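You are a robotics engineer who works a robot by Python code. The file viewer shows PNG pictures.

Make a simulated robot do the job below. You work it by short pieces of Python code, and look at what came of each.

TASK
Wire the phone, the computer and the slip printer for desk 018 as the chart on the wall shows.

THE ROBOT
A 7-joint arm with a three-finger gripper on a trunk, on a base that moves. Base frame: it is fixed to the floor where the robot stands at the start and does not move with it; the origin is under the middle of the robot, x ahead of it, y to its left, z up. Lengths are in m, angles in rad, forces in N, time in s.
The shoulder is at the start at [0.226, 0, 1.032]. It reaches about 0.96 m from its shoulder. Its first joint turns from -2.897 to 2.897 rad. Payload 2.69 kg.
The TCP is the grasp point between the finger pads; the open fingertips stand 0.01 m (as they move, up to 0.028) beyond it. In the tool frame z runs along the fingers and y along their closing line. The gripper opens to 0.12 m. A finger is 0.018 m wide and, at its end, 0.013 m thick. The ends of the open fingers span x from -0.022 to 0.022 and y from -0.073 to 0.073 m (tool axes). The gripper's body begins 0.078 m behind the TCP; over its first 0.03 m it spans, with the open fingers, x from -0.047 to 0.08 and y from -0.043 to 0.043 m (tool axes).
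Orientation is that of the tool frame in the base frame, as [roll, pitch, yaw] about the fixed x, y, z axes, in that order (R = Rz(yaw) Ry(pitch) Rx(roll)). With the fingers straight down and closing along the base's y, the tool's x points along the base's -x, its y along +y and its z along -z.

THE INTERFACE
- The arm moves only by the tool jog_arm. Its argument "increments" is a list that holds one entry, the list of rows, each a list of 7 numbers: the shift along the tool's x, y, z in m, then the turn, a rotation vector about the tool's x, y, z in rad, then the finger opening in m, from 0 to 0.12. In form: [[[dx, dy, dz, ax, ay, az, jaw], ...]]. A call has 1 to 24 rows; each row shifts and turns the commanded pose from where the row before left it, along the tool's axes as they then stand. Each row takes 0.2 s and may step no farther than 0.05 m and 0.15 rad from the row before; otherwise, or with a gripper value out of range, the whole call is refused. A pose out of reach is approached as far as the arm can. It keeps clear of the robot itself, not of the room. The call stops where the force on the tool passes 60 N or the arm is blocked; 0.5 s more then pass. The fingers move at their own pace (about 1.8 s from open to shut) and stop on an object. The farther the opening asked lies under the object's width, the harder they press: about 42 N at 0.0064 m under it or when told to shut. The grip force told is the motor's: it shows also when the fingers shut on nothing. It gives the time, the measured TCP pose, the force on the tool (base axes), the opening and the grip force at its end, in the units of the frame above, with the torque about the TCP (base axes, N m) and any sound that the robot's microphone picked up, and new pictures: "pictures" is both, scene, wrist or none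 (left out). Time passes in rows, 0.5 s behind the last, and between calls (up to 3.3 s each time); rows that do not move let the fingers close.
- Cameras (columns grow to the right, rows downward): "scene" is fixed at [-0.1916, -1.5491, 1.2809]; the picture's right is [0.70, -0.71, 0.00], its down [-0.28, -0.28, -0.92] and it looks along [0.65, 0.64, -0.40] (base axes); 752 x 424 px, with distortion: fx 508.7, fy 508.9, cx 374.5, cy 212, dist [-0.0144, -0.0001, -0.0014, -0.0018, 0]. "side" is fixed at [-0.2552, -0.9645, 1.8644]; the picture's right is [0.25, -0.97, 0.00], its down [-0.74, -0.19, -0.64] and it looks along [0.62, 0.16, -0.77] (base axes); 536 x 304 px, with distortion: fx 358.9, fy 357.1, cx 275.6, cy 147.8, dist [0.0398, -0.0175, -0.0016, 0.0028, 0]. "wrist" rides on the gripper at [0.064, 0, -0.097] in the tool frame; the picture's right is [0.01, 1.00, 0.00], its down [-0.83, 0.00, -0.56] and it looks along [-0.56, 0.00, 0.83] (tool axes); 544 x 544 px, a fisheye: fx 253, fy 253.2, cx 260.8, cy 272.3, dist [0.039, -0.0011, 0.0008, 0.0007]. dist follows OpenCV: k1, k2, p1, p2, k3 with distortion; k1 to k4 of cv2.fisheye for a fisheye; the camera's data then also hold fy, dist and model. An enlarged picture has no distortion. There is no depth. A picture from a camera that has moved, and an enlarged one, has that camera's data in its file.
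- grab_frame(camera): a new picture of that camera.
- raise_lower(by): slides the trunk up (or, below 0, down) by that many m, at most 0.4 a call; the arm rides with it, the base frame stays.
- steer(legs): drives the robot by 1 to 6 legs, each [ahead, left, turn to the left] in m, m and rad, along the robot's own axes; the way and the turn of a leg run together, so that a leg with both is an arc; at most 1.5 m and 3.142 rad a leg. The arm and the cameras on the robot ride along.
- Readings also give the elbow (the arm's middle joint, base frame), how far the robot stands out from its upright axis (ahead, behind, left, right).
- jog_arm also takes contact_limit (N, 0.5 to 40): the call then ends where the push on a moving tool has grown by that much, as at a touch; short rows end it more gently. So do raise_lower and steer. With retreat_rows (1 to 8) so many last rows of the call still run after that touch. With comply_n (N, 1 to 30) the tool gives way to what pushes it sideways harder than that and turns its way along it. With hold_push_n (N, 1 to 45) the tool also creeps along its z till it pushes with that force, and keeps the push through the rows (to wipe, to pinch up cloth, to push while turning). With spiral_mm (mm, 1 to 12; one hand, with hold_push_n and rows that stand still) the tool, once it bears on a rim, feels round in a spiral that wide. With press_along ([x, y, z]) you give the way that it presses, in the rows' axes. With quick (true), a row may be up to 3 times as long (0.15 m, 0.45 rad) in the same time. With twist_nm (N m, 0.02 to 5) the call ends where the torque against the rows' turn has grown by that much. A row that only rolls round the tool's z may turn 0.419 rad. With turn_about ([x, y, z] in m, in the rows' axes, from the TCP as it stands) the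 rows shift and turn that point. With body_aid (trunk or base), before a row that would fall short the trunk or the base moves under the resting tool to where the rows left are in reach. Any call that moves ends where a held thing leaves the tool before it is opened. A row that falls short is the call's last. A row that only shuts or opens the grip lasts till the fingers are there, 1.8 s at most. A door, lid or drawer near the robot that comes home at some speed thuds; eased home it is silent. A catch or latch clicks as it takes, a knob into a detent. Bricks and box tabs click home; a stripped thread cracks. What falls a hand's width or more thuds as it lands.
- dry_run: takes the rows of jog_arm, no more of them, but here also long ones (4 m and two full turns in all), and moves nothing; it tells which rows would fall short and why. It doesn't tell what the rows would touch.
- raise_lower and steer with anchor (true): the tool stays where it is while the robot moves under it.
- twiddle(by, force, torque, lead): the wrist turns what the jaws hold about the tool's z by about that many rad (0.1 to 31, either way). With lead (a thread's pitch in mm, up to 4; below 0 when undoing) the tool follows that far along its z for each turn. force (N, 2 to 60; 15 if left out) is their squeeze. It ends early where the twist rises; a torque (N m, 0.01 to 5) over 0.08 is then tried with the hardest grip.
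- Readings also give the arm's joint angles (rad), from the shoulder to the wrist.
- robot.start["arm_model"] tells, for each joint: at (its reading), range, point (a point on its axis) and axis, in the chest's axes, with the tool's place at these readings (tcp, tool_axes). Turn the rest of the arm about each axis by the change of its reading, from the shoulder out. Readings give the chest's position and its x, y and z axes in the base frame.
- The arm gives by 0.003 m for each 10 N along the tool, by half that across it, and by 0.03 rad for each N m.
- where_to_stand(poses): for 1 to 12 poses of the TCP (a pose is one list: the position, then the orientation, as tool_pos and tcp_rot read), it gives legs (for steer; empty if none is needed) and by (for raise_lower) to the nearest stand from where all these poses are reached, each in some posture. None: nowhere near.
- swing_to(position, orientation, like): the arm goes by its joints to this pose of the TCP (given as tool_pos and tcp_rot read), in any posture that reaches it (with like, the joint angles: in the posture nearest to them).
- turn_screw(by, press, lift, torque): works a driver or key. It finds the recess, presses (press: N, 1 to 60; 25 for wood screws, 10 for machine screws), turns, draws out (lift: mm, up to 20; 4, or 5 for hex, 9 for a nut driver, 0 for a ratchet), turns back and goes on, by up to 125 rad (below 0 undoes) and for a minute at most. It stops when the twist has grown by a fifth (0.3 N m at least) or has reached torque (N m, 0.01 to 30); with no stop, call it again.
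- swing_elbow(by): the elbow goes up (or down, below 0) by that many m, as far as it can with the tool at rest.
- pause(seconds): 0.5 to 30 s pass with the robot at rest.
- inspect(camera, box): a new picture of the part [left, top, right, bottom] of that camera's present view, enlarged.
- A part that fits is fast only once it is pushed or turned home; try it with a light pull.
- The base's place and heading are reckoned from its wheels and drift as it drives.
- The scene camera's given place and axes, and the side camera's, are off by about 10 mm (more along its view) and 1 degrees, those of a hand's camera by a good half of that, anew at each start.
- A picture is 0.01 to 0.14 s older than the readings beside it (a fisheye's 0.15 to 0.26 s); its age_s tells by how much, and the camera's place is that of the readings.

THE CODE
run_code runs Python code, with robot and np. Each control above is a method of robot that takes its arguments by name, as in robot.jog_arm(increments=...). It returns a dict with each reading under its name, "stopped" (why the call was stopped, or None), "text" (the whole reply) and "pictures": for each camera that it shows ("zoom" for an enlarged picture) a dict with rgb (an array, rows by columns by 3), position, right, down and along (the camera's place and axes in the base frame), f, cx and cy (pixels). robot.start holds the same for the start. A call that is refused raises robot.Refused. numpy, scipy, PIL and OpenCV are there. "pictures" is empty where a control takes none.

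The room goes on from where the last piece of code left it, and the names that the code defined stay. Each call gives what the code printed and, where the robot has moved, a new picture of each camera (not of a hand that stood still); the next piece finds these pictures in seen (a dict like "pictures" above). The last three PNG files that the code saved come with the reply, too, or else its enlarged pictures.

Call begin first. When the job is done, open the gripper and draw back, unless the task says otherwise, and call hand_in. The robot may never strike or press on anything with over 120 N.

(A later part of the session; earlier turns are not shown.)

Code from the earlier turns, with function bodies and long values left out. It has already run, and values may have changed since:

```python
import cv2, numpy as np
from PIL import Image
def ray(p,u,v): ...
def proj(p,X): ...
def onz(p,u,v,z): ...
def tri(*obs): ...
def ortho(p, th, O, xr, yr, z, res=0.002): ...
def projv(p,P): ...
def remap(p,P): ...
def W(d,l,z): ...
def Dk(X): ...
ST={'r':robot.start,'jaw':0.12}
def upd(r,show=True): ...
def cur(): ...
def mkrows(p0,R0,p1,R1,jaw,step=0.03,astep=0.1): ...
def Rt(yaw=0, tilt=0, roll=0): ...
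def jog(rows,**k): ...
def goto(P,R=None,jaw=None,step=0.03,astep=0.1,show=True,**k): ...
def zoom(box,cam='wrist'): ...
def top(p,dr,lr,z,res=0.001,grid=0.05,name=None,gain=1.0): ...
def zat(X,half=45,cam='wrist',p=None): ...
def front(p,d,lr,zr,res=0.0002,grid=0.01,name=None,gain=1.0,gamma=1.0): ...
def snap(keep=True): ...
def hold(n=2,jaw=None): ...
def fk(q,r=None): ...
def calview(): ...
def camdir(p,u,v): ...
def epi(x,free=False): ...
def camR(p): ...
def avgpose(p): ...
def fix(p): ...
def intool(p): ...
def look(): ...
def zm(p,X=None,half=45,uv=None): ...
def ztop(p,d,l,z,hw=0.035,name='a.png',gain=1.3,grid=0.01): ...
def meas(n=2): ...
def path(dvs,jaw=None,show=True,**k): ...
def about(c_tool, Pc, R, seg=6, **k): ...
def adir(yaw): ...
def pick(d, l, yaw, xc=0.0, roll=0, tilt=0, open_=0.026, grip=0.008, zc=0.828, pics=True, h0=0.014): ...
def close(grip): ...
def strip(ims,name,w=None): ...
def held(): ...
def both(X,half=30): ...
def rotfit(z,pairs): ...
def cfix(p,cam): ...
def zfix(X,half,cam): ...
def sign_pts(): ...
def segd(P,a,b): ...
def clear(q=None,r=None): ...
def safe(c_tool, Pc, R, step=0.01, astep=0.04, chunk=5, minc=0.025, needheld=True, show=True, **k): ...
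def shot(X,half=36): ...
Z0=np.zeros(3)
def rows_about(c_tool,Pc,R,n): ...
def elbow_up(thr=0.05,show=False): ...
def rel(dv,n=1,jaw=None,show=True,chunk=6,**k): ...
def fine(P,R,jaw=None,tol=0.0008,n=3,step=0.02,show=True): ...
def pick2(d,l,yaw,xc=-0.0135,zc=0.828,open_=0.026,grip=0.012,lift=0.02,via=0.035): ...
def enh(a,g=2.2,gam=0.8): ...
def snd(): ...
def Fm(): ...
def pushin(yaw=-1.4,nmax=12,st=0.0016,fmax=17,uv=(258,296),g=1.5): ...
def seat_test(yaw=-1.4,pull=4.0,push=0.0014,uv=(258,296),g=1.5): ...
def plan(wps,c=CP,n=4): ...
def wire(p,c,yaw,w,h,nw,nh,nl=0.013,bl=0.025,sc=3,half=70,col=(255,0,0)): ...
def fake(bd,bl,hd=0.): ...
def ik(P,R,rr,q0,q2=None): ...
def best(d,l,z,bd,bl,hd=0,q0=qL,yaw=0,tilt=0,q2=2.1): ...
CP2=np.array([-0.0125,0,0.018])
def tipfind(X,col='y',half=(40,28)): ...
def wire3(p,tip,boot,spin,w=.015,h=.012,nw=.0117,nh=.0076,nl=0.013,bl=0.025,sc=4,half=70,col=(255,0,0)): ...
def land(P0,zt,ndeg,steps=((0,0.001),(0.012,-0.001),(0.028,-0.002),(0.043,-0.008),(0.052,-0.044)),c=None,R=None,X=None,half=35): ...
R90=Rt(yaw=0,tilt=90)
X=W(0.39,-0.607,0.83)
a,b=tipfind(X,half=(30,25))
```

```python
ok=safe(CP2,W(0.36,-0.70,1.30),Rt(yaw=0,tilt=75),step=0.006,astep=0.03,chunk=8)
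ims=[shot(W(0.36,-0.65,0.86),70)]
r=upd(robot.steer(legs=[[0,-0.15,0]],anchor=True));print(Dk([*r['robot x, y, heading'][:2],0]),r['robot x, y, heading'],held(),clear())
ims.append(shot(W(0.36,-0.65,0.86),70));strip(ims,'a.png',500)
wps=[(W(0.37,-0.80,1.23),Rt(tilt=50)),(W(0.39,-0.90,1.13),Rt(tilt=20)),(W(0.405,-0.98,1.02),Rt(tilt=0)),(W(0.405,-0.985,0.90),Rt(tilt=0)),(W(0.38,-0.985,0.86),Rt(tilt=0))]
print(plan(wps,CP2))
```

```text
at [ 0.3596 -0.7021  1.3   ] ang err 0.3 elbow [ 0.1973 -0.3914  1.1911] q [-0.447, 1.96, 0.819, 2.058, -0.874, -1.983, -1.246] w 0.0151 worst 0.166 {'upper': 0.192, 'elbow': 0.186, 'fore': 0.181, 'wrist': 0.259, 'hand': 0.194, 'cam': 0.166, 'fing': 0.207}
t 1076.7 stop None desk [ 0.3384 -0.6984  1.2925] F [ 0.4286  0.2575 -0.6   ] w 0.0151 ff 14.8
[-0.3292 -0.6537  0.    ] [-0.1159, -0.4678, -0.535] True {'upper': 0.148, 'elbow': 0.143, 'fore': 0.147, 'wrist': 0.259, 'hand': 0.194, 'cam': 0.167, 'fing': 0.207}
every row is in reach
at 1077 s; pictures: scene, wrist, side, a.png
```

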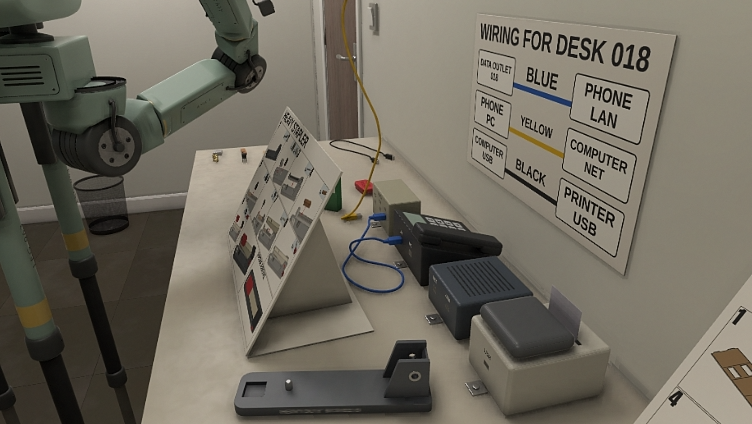

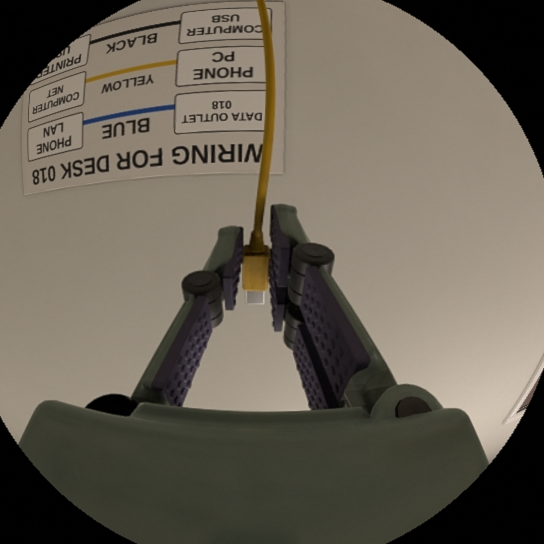

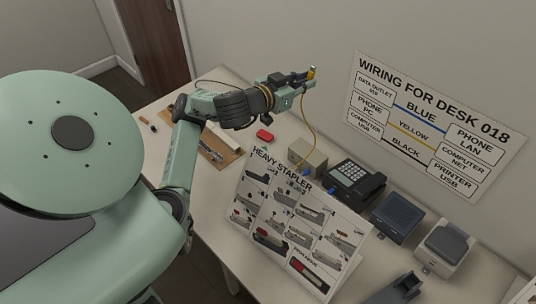

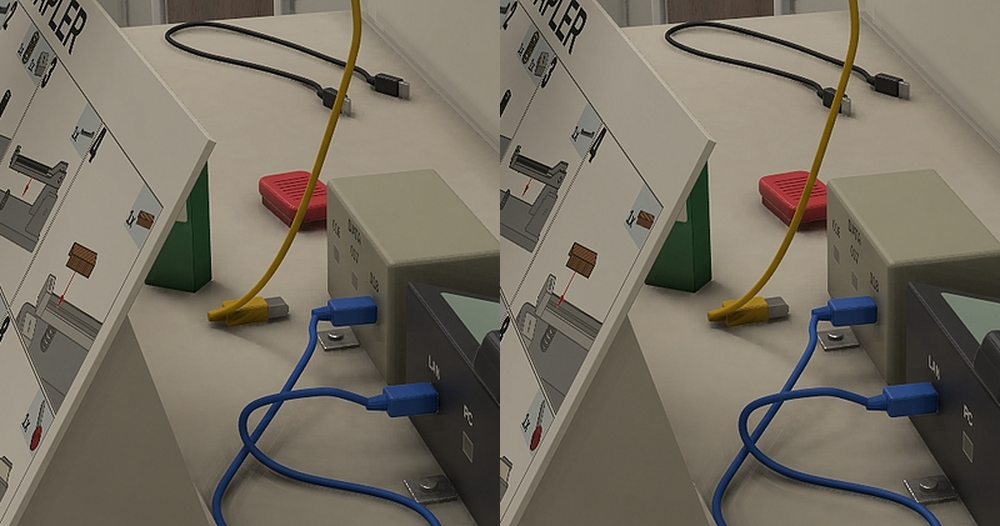

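```python
ims=[]
for Pc,R in [(W(0.335,-0.83,1.235),Rt(tilt=52)),(W(0.36,-0.93,1.14),Rt(tilt=22))]:
    ok=safe(CP2,Pc,R,step=0.007,astep=0.035,chunk=6)
    ims.append(shot(W(0.36,-0.72,0.86),85))
    if not ok: break
strip(ims,'a.png',520)
```

```text
at [ 0.3366 -0.8294  1.2339] ang err 0.4 elbow [ 0.168  -0.5092  1.2174] q [-0.562, 2.047, 0.808, 1.984, -1.382, -1.965, -1.37] w 0.0151 worst 0.127 {'upper': 0.138, 'elbow': 0.127, 'fore': 0.153, 'wrist': 0.282, 'hand': 0.169, 'cam': 0.168, 'fing': 0.138}
at [ 0.3604 -0.93    1.1418] ang err 0.5 elbow [ 0.2178 -0.614   1.1954] q [-0.208, 1.986, 1.063, 1.548, -1.609, -1.993, -1.375] w 0.0151 worst 0.061 {'upper': 0.079, 'elbow': 0.061, 'fore': 0.087, 'wrist': 0.248, 'hand': 0.118, 'cam': 0.135, 'fing': 0.073}
at 1089 s; pictures: scene, wrist, side, a.png
```

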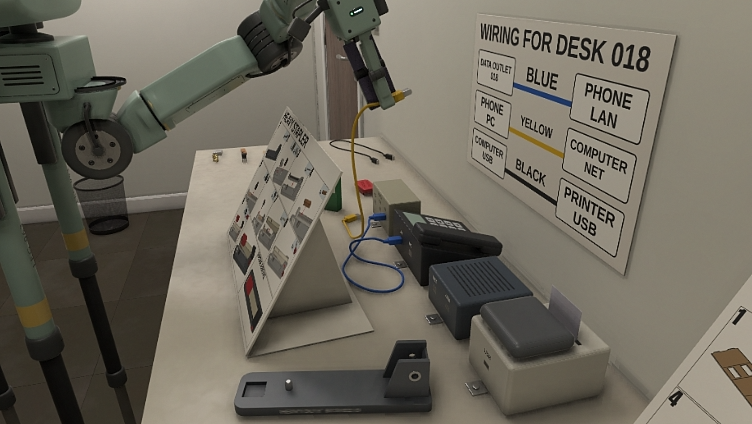

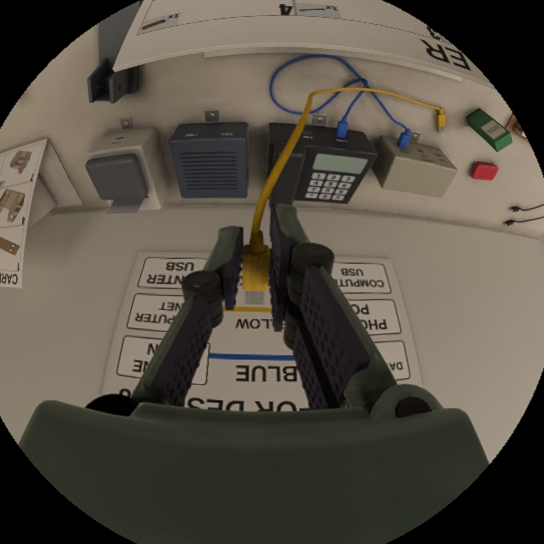

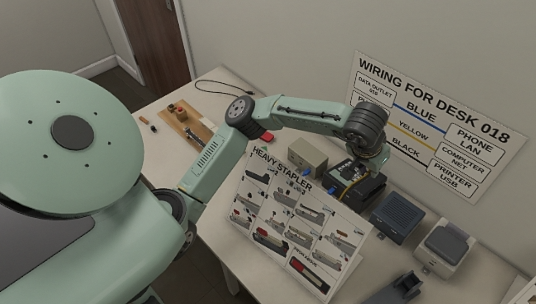

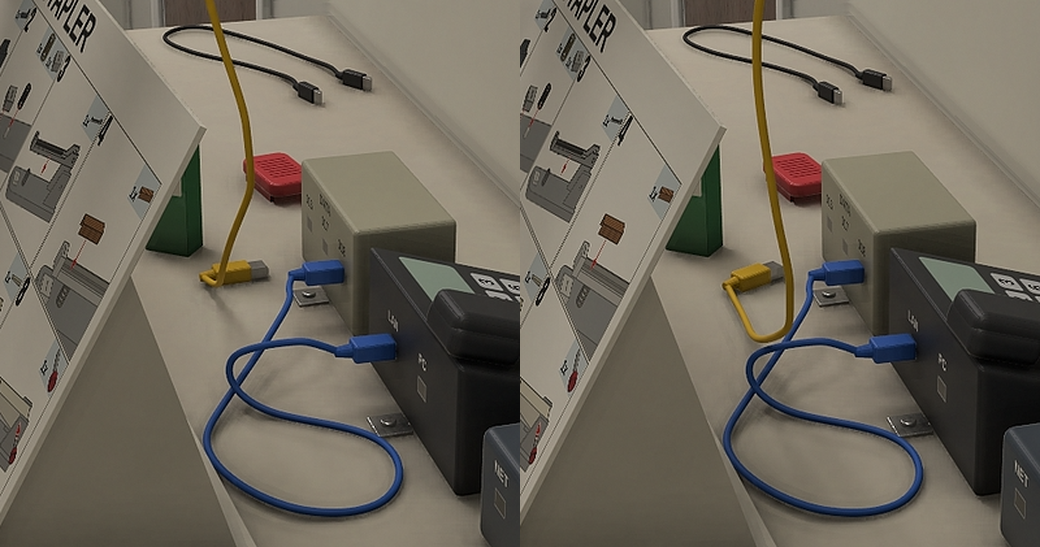

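```python
p_hi=meas(2)
ims=[]
for Pc,R in [(W(0.405,-0.985,1.04),Rt(tilt=2)),(W(0.405,-0.988,0.91),Rt(tilt=0))]:
    ok=safe(CP2,Pc,R,step=0.008,astep=0.035,chunk=4,minc=0.018)
    ims.append(shot(W(0.36,-0.75,0.86),85))
    if not ok: break
strip(ims,'a.png',520)
p=meas(2);p_mid=p
top(p,(0.26,0.50),(-1.25,-0.78),0.806,res=0.0005,name='b.png')
```

```text
at [ 0.4033 -0.985   1.0386] ang err 0.2 elbow [ 0.202  -0.6792  1.2251] q [-0.026, 2.145, 1.689, 1.148, -2.108, -1.688, -1.117] w 0.0151 worst 0.049 {'upper': 0.111, 'elbow': 0.095, 'fore': 0.121, 'wrist': 0.193, 'hand': 0.085, 'cam': 0.078, 'fing': 0.085}
at [ 0.4048 -0.9867  0.9111] ang err 0.3 elbow [ 0.2057 -0.6781  1.2117] q [-0.016, 2.128, 1.974, 1.316, -2.222, -1.382, -1.114] w 0.0151 worst 0.024 {'upper': 0.097, 'elbow': 0.08, 'fore': 0.083, 'wrist': 0.096, 'hand': 0.065, 'cam': 0.042, 'fing': 0.097}
at 1105 s; pictures: scene, wrist, side, a.png, b.png
```

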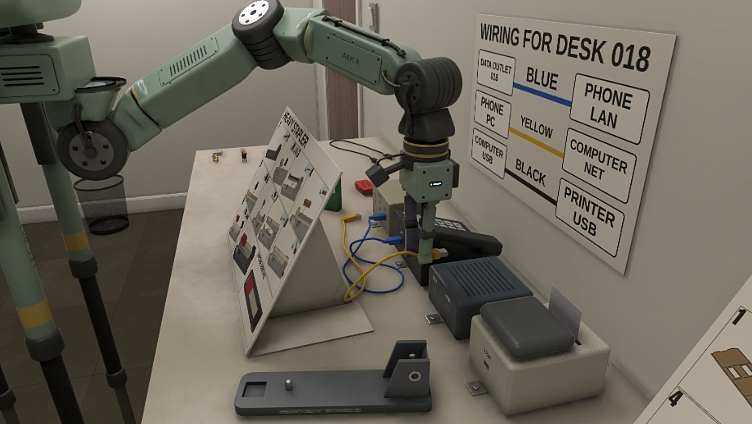

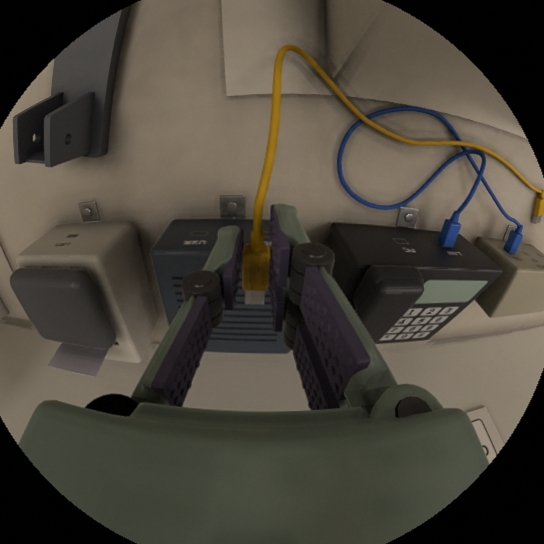

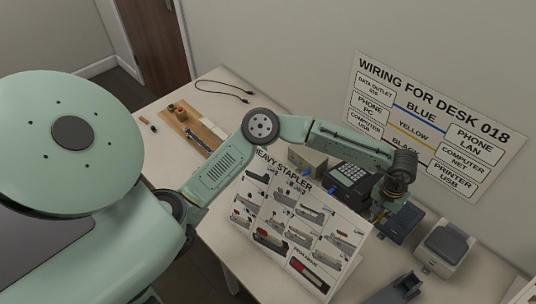

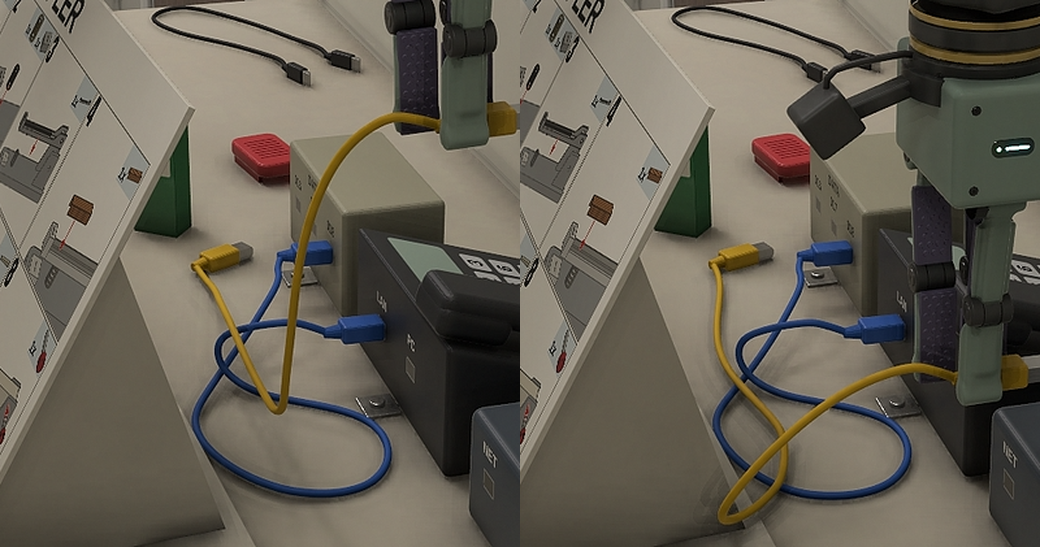

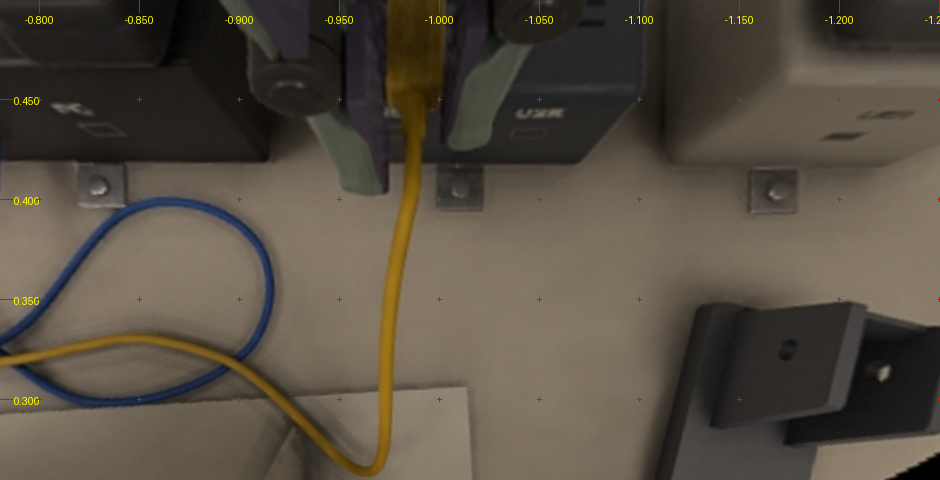

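```python
p=fine(W(0.370,-0.986,0.895),Rt(yaw=-0.5),step=0.008,n=1)
p=fine(W(0.370,-0.986,0.861),Rt(yaw=-0.5),step=0.008);print(clear())
zz=zm(p,uv=(258,296),half=32);Image.fromarray(enh(zz['rgb'],2.2)).save('a.png')
front(p,0.419,(-1.06,-0.94),(0.80,0.87),res=0.00015,name='b.png',gain=2.2)
```

```text
fine [ 0.3697 -0.9874  0.8946] err [0.3258 1.4358 0.4231] [ 0.2843 -0.6015 -0.3219] F [ 0.2061 -0.4595  0.27  ] w 0.0151 ('cam', 0.042)
fine [ 0.3701 -0.9851  0.8613] err [-0.1181 -0.8969 -0.3412] [ 0.3285 -0.0789  0.2   ] F [0.4766 0.333  0.14  ] w 0.0151 ('fore', 0.041)
{'upper': 0.094, 'elbow': 0.076, 'fore': 0.041, 'wrist': 0.044, 'hand': 0.044, 'cam': 0.045, 'fing': 0.06}
at 1113 s; pictures: scene, wrist, side, a.png, b.png
```

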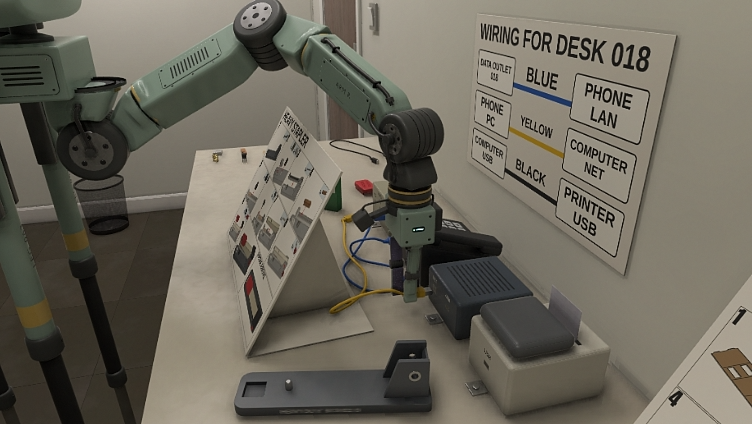

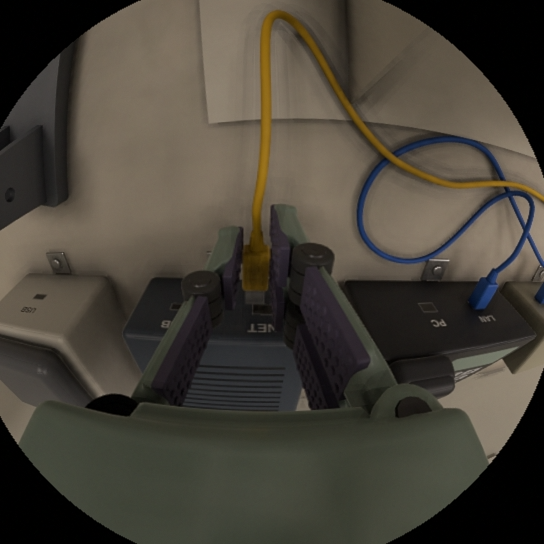

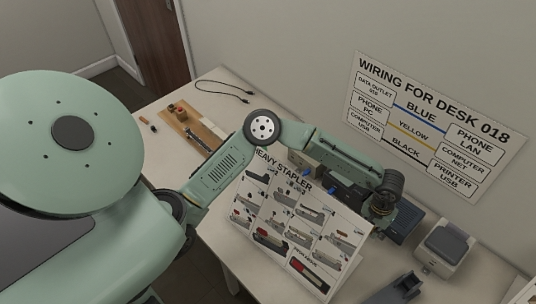

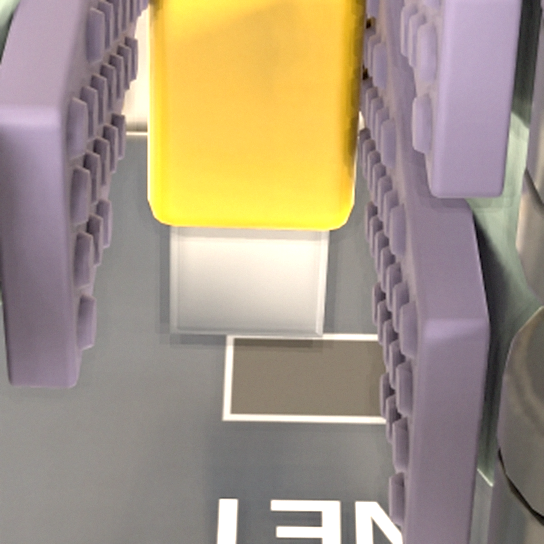

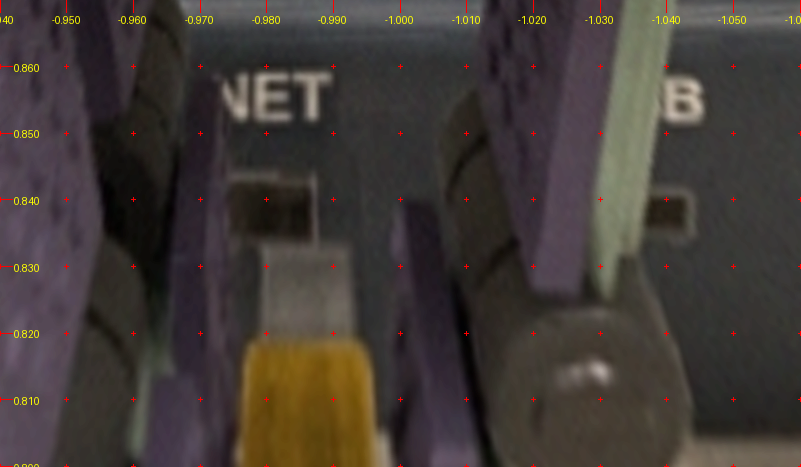

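```python
p=fine(W(0.3765,-0.9803,0.8592),Rt(yaw=-0.5),step=0.004,tol=0.0006)
zz=zm(p,uv=(258,296),half=32);Image.fromarray(enh(zz['rgb'],1.8)).save('a.png')
```

```text
fine [ 0.376  -0.9789  0.8592] err [ 0.5298 -1.3999  0.0451] [-0.0894  0.0561  0.1636] F [-0.0738  0.0257 -0.27  ] w 0.0151 ('fore', 0.041)
at 1118 s; pictures: scene, wrist, side, a.png
```

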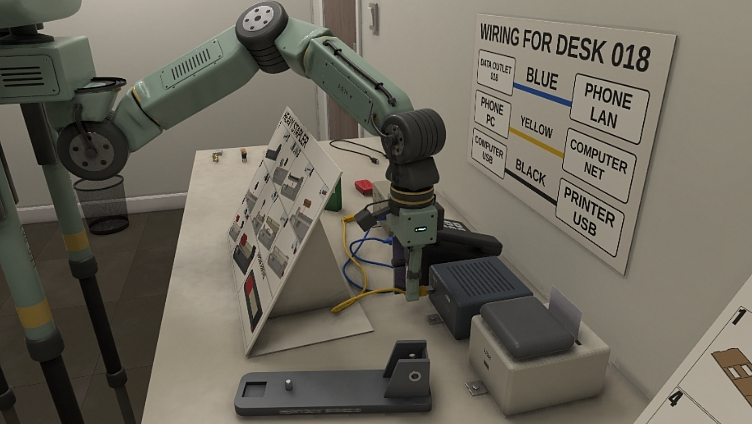

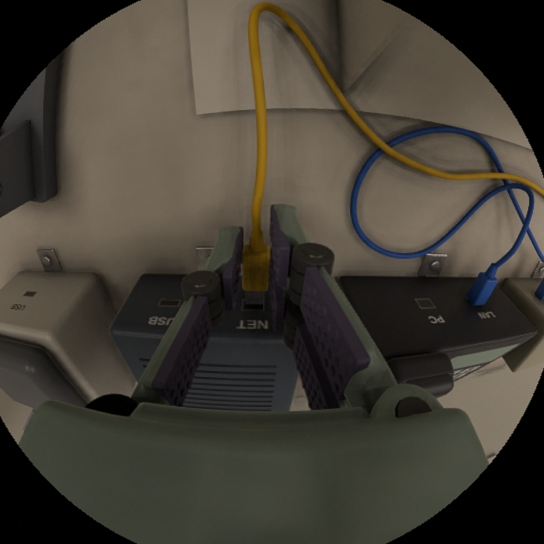

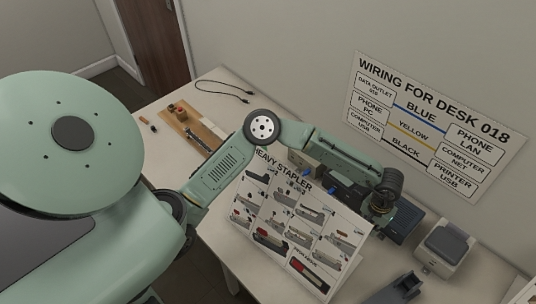

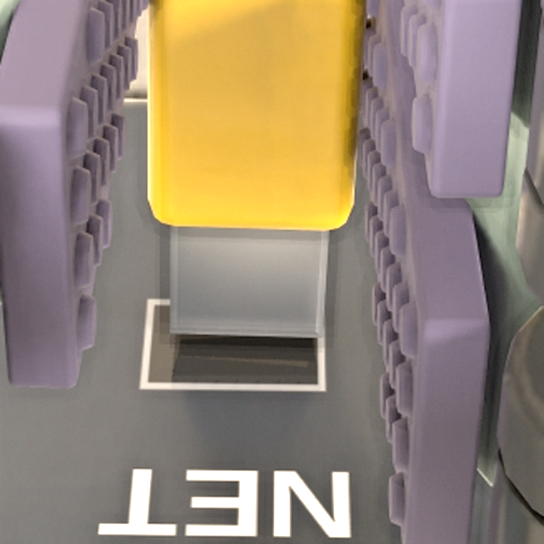

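```python
r=rel([0.002,-0.0009,0],2,contact_limit=3);p=meas(3);upd(ST['r'])
z1=zm(p,uv=(258,296),half=32)
r=rel([0.0035,0,0],3,contact_limit=3);p=meas(3);upd(ST['r'])
z2=zm(p,uv=(258,296),half=32)
strip([enh(z1['rgb'],1.8),enh(z2['rgb'],1.8)],'a.png',544)
```

```text
t 1118.4 stop None desk [ 0.379  -0.9802  0.8573] F [ 0.2575 -0.4286  0.6   ] w 0.0151 ff 14.8
   clear ('fore', 0.041)
t 1119.0 stop None desk [ 0.3786 -0.9805  0.8574] F [ 0.103  -0.1714  0.    ] w 0.0151 ff 14.9
t 1120.3 stop stopped in row 3: the force on the tool changed by as much as was asked; the commanded pose now lies on the row's line, as far along as the tool got desk [ 0.3794 -0.9815  0.8585] F [-0.1887  0.1199  0.3   ] w 0.0151 ff 14.8
   clear ('fore', 0.039)
t 1120.9 stop None desk [ 0.3793 -0.9814  0.8586] F [-0.3429 -0.206   0.3   ] w 0.0151 ff 15.0
at 1121 s; pictures: scene, wrist, side, a.png
```

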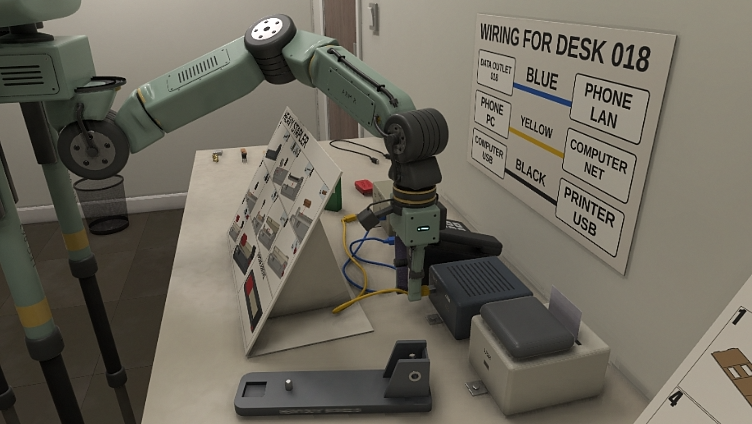

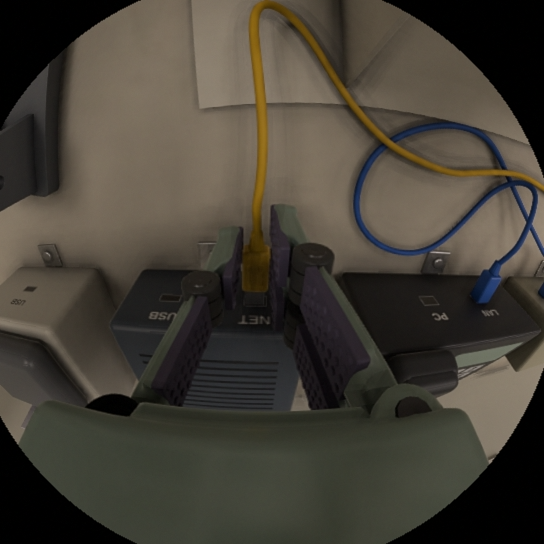

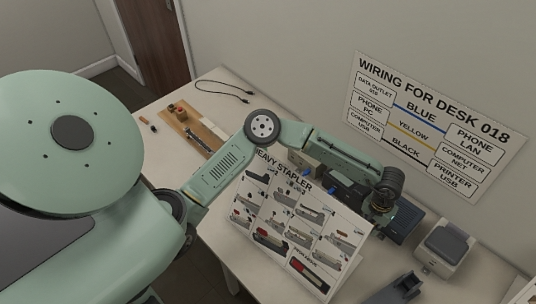

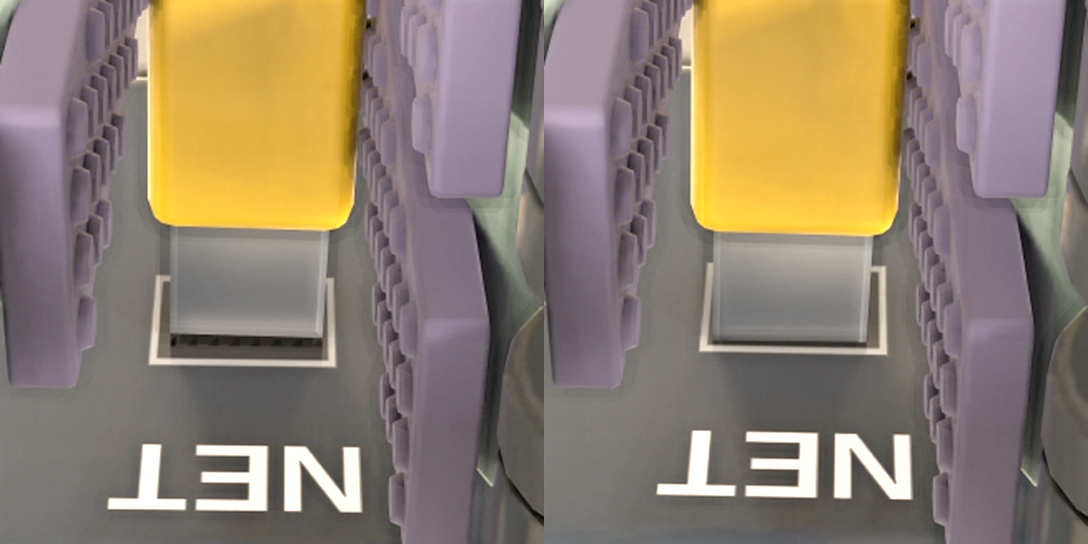

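```python
rel([0,0.0002,0.0005],1,show=False);hold(3)
pushin(yaw=-1.0,nmax=14,g=1.8)
```

```text
0 [ 0.3799 -0.9804  0.8583] [-2.1586 -0.8537 -0.05  ] None [] 0.0151 0.037
1 [ 0.3808 -0.9806  0.8603] [-3.2895  0.31    0.21  ] None [] 0.0151 0.031
2 [ 0.3837 -0.9799  0.8584] [-0.202  -0.6347 -0.68  ] None [] 0.0151 0.047
3 [ 0.3841 -0.9802  0.8585] [-4.3707  1.4687  0.28  ] None [] 0.0151 0.047
4 [ 0.3839 -0.9806  0.8588] [-6.574   0.7865  0.72  ] None [] 0.0151 0.046
5 [ 0.3864 -0.981   0.8582] [-8.6524  0.4593  0.41  ] None [] 0.0151 0.045
6 [ 0.3858 -0.9801  0.8596] [-10.5116   0.7771   0.58  ] None [] 0.0151 0.046
7 [ 0.3864 -0.9802  0.86  ] [-12.51    1.443   0.9  ] None [] 0.0151 0.044
8 [ 0.3897 -0.9803  0.8592] [-9.9236  1.0604  0.08  ] None ['heard: snap'] 0.0151 0.043
at 1135 s; pictures: scene, wrist, side, a.png
```

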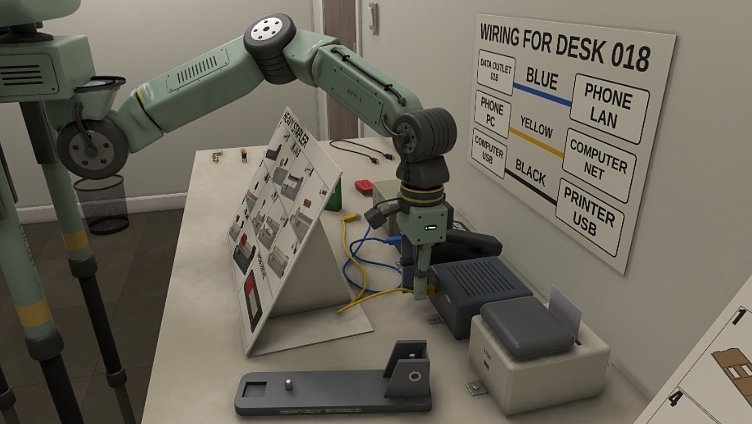

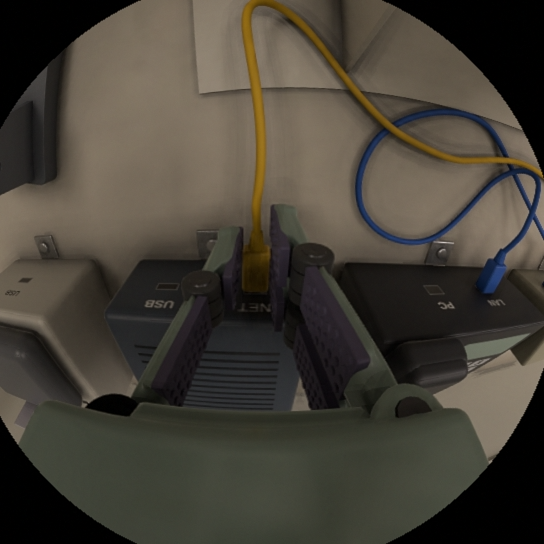

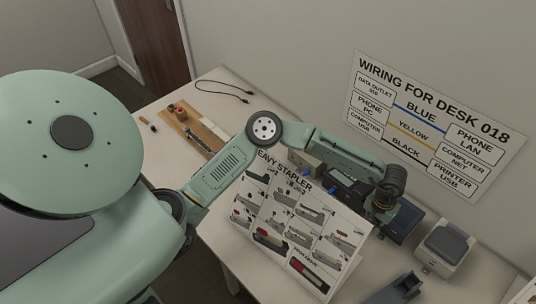

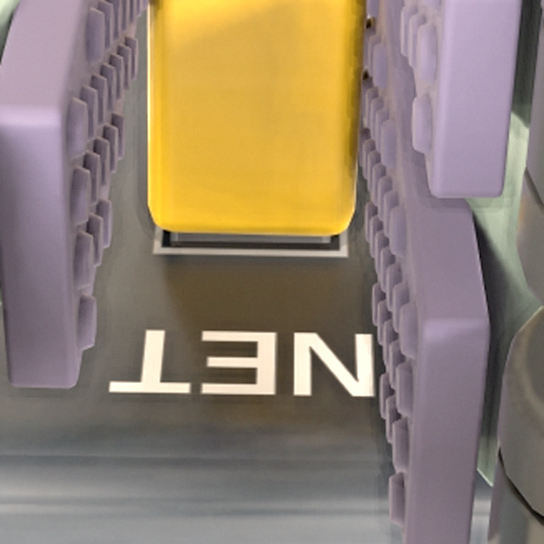

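```python
def seat(yaw=-1.0,fmax=13.5,n=4):
    for k in range(n):
        rel(adir(yaw)*0.0012,1,show=False);s=snd();hold(3);print('seat',Dk(cur()[0]),Fm(),s+snd())
        if Fm()[0]<-fmax: break
seat()
seat_test(yaw=-1.0,push=0.0,g=1.8)
```

```text
seat [ 0.3901 -0.9795  0.8599] [-10.8803   0.7306   0.21  ] []
seat [ 0.3902 -0.9795  0.86  ] [-12.1675   2.1155   0.41  ] []
seat [ 0.3904 -0.9799  0.8601] [-14.0937   2.603    0.    ] []
push [ 0.3907 -0.9809  0.8595] [-13.9101   2.4333   0.07  ] []
0 [ 0.3905 -0.9797  0.8601] [-12.9096   1.3895   0.11  ] [] []
1 [ 0.3905 -0.9798  0.86  ] [-11.7967   1.6149   0.69  ] [] []
2 [ 0.3905 -0.9797  0.8598] [-7.4841 -0.1454 -0.05  ] [] []
3 [ 0.3904 -0.9798  0.8598] [-5.3572 -0.6174  0.03  ] [] []
4 [ 0.3903 -0.9797  0.8598] [-2.7745 -0.4888  0.41  ] [] []
5 [ 0.3902 -0.9797  0.8598] [-0.7531 -2.4358  0.31  ] [] []
6 [ 0.39   -0.9794  0.8598] [ 1.6213 -3.7274  0.02  ] [] []
7 [ 0.39   -0.9795  0.8599] [ 3.8022 -2.8136 -0.26  ] [] []
rest [-0.5799 -2.4134  0.43  ]
at 1150 s; pictures: scene, wrist, side, a.png
```

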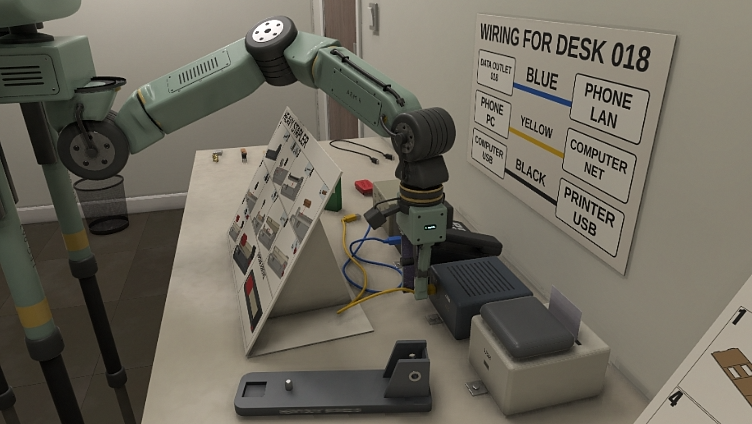

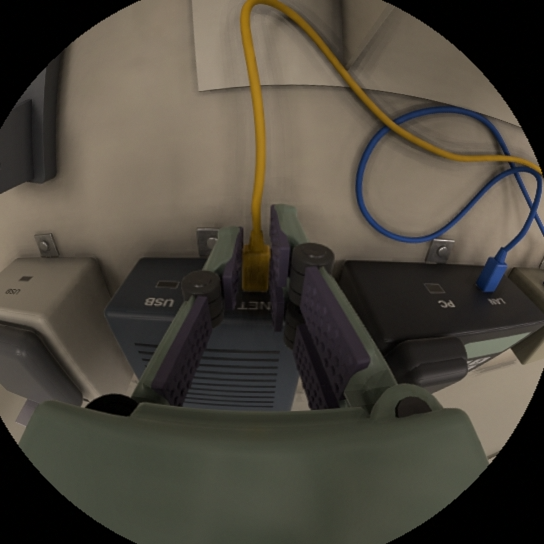

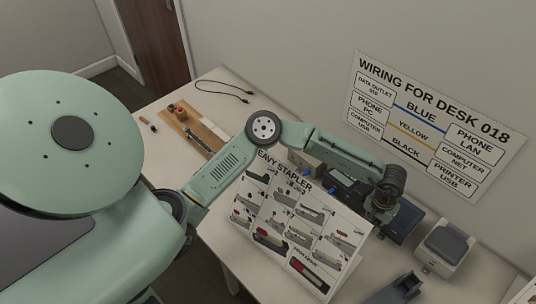

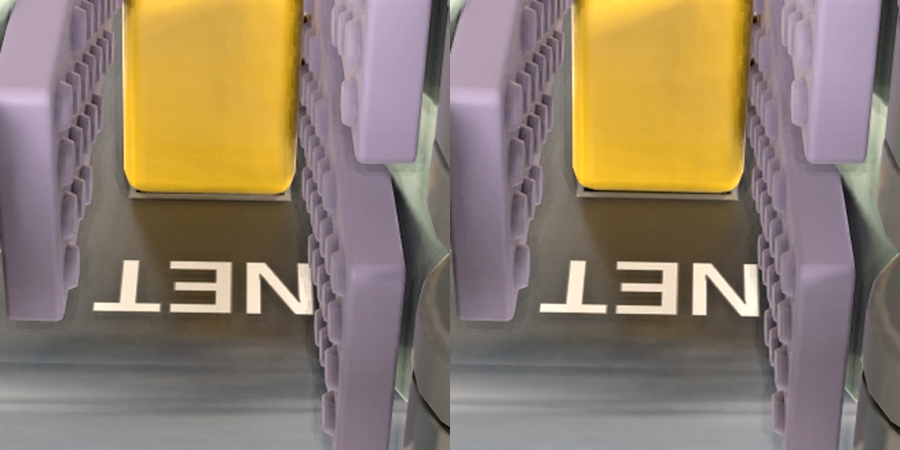

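```python
hold(1,0.026);hold(3);upd(ST['r'])
rel([-0.004,0,0.02],4);rel([0,0,0.02],3)
ok=safe(Z0,W(0.39,-0.985,0.965),Rt(yaw=0),step=0.012,needheld=False,minc=0.015)
if ok:
    p=meas(2);p_r1=p
    ok=safe(Z0,W(0.39,-0.85,0.965),Rt(yaw=0),step=0.015,needheld=False,minc=0.015)
if ok: ok=safe(Z0,W(0.385,-0.70,0.965),Rt(yaw=10),step=0.015,needheld=False,minc=0.015)
if ok: ok=safe(Z0,W(0.365,-0.625,0.92),Rt(yaw=25),step=0.012,needheld=False,minc=0.015)
p=meas(2)
top(p,(0.27,0.44),(-0.80,-0.50),0.816,res=0.0003,name='a.png')
```

```text
t 1151.7 stop None desk [ 0.3907 -0.9802  0.8594] F [-0.8233  0.2053 -0.1   ] w 0.0265 ff 0.1
t 1153.0 stop None desk [ 0.3866 -0.9808  0.8785] F [-0.4805  0.4113 -0.1   ] w 0.0265 ff 0.0
   clear ('elbow', 0.028)
t 1154.1 stop None desk [ 0.3878 -0.9803  0.8994] F [ 0.2748 -0.6515  0.9   ] w 0.0265 ff 0.0
   clear ('elbow', 0.017)
at [ 0.3891 -0.9857  0.9637] ang err 0.4 elbow [ 0.2019 -0.6737  1.224 ] q [-0.028, 2.164, 1.929, 1.292, -2.241, -1.445, -1.101] w 0.0265 worst 0.025 {'upper': 0.112, 'elbow': 0.096, 'fore': 0.106, 'wrist': 0.119, 'hand': 0.061, 'cam': 0.026, 'fing': 0.082}
at [ 0.3891 -0.8476  0.9675] ang err 0.5 elbow [ 0.1928 -0.5471  1.2088] q [-0.457, 2.093, 1.642, 1.58, -2.091, -1.508, -1.079] w 0.0265 worst 0.034 {'upper': 0.11, 'elbow': 0.095, 'fore': 0.098, 'wrist': 0.129, 'hand': 0.073, 'cam': 0.038, 'fing': 0.094}
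at [ 0.3857 -0.702   0.9647] ang err 0.3 elbow [ 0.1484 -0.428   1.1603] q [-0.822, 1.922, 1.435, 1.737, -1.941, -1.637, -1.124] w 0.0265 worst 0.04 {'upper': 0.16, 'elbow': 0.153, 'fore': 0.081, 'wrist': 0.131, 'hand': 0.079, 'cam': 0.045, 'fing': 0.101}
at [ 0.3641 -0.6219  0.9197] ang err 0.1 elbow [ 0.0991 -0.3765  1.1492] q [-1.038, 1.888, 1.487, 1.873, -1.899, -1.553, -1.278] w 0.0265 worst 0.041 {'upper': 0.195, 'elbow': 0.213, 'fore': 0.067, 'wrist': 0.089, 'hand': 0.063, 'cam': 0.047, 'fing': 0.093}
at 1168 s; pictures: scene, wrist, side, a.png
```

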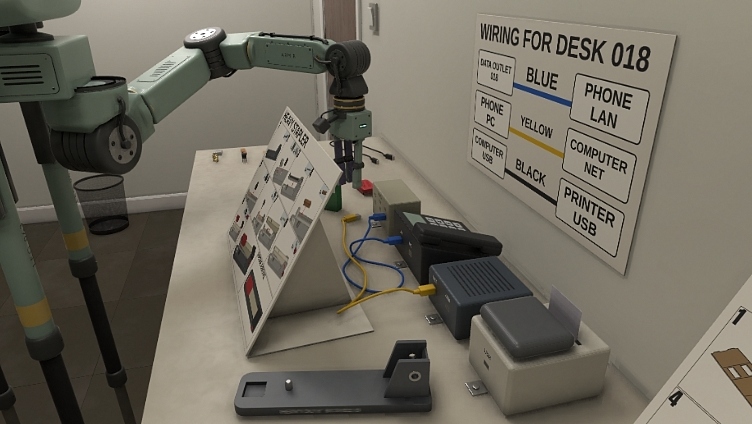

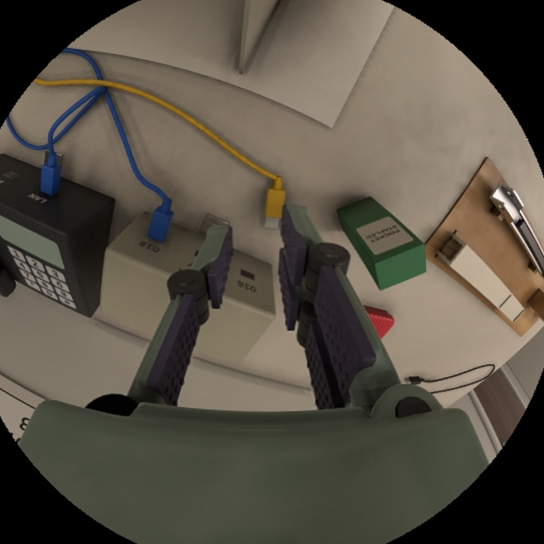

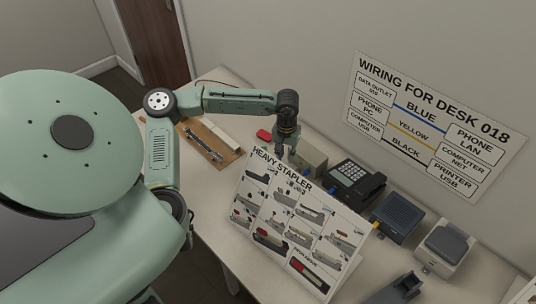

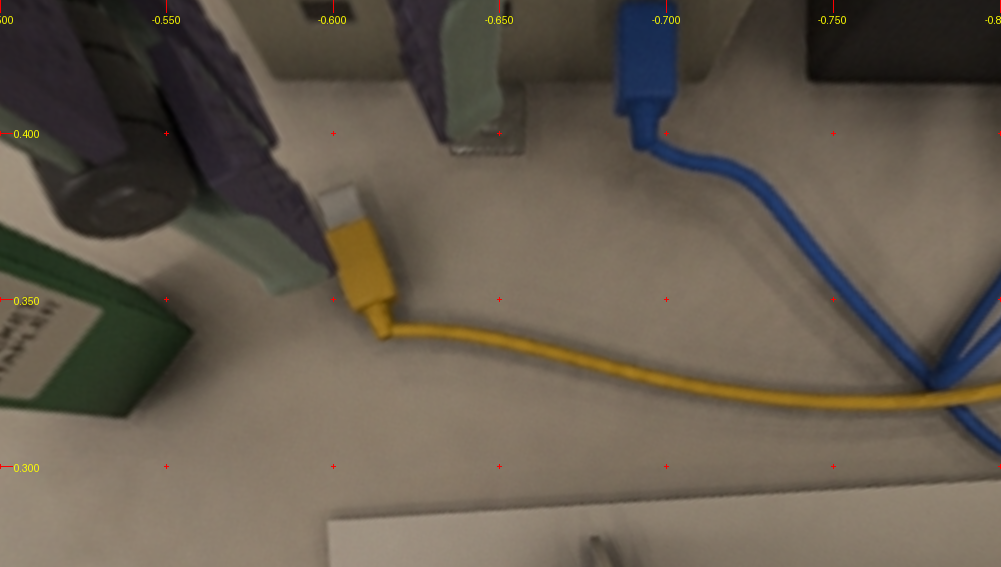

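```python
def onx(p,u,v,x):
    o,d=ray(p,u,v);o=p['R'].T@(o-p['P']);d=p['R'].T@d;return o+d*(x-o[0])/d[0]
for u,v in [(308,215),(318,240),(349,256),(345,295),(365,335),(395,378),(441,405)]:
    print(u,v,np.round(onx(p,u,v,0.023),4))
p=fine(W(0.353,-0.612,0.895),Rt(yaw=20),n=2,step=0.01)
top(p,(0.29,0.42),(-0.66,-0.48),0.806,res=0.0003,name='a.png');top(p,(0.29,0.42),(-0.66,-0.48),0.879,res=0.0003,name='b.png')
```

```text
308 215 [0.023  0.0247 0.008 ]
318 240 [ 0.023   0.0243 -0.0178]
349 256 [ 0.023   0.0332 -0.0291]
345 295 [ 0.023   0.0256 -0.0503]
365 335 [ 0.023   0.0267 -0.0649]
395 378 [ 0.023   0.0298 -0.0772]
441 405 [ 0.023   0.038  -0.0851]
fine [ 0.3521 -0.6126  0.8944] err [0.8664 0.6395 0.5629] [-0.0413 -0.0509  0.0408] F [ 0.151  -0.0959 -0.18  ] w 0.0265 ('cam', 0.049)
at 1172 s; pictures: scene, wrist, side, a.png, b.png
```

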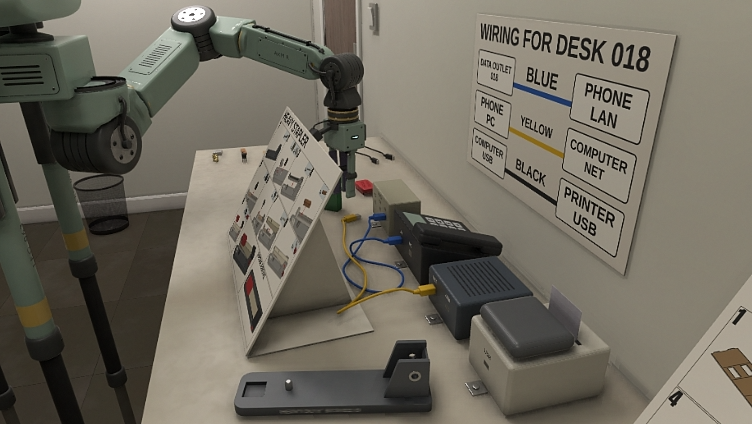

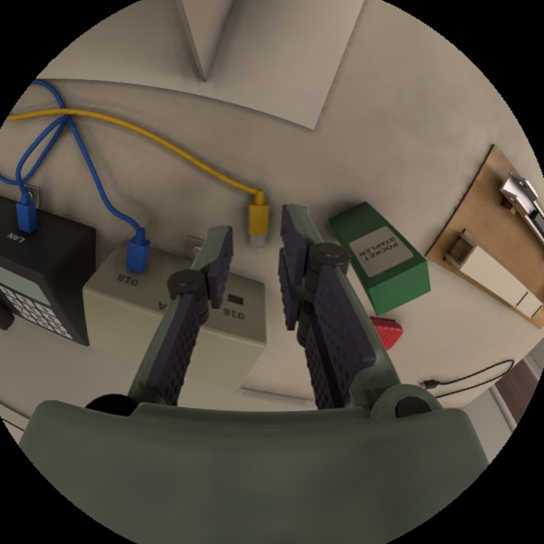

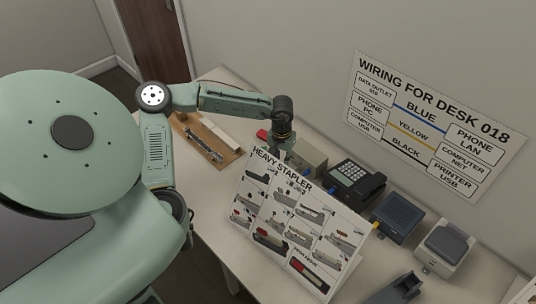

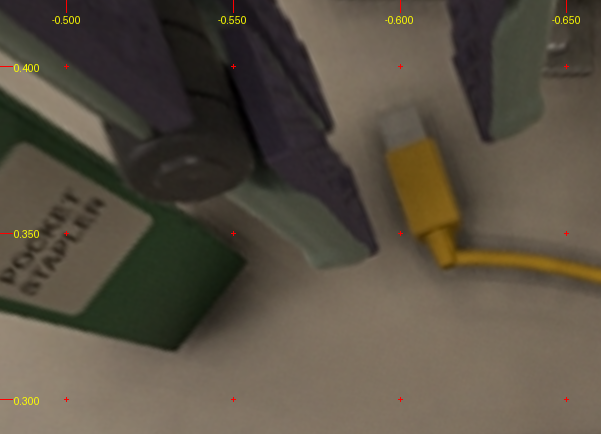

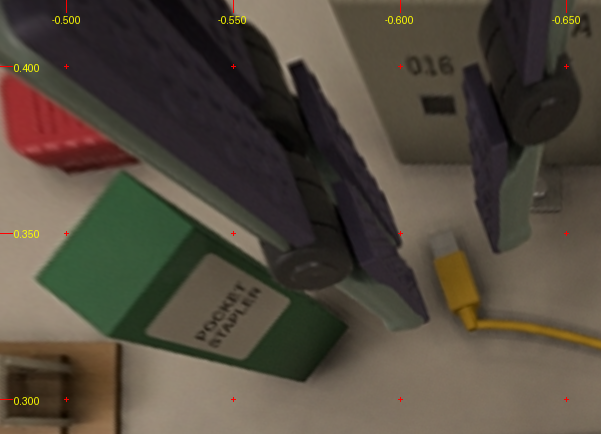

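```python
hold(2,0.024)
T=np.array([0.3615,-0.609,0])-0.0125*adir(20)
elbow_up(0.07)
p=fine(W(T[0],T[1],0.85),Rt(yaw=20),step=0.008);print(clear())
ztop(p,0.3615,-0.609,0.816,0.03,'a.png')
Image.fromarray(zm(p,uv=(261,240),half=70)['rgb']).save('b.png')
```

```text
fine [ 0.351  -0.6122  0.8503] err [-1.2618 -1.0375 -0.3183] [-0.2528  0.0402  0.0916] F [-0.4183 -0.2747 -0.17  ] w 0.0245 ('fore', 0.033)
{'upper': 0.211, 'elbow': 0.227, 'fore': 0.033, 'wrist': 0.047, 'hand': 0.049, 'cam': 0.052, 'fing': 0.073}
at 1179 s; pictures: scene, wrist, side, a.png, b.png
```

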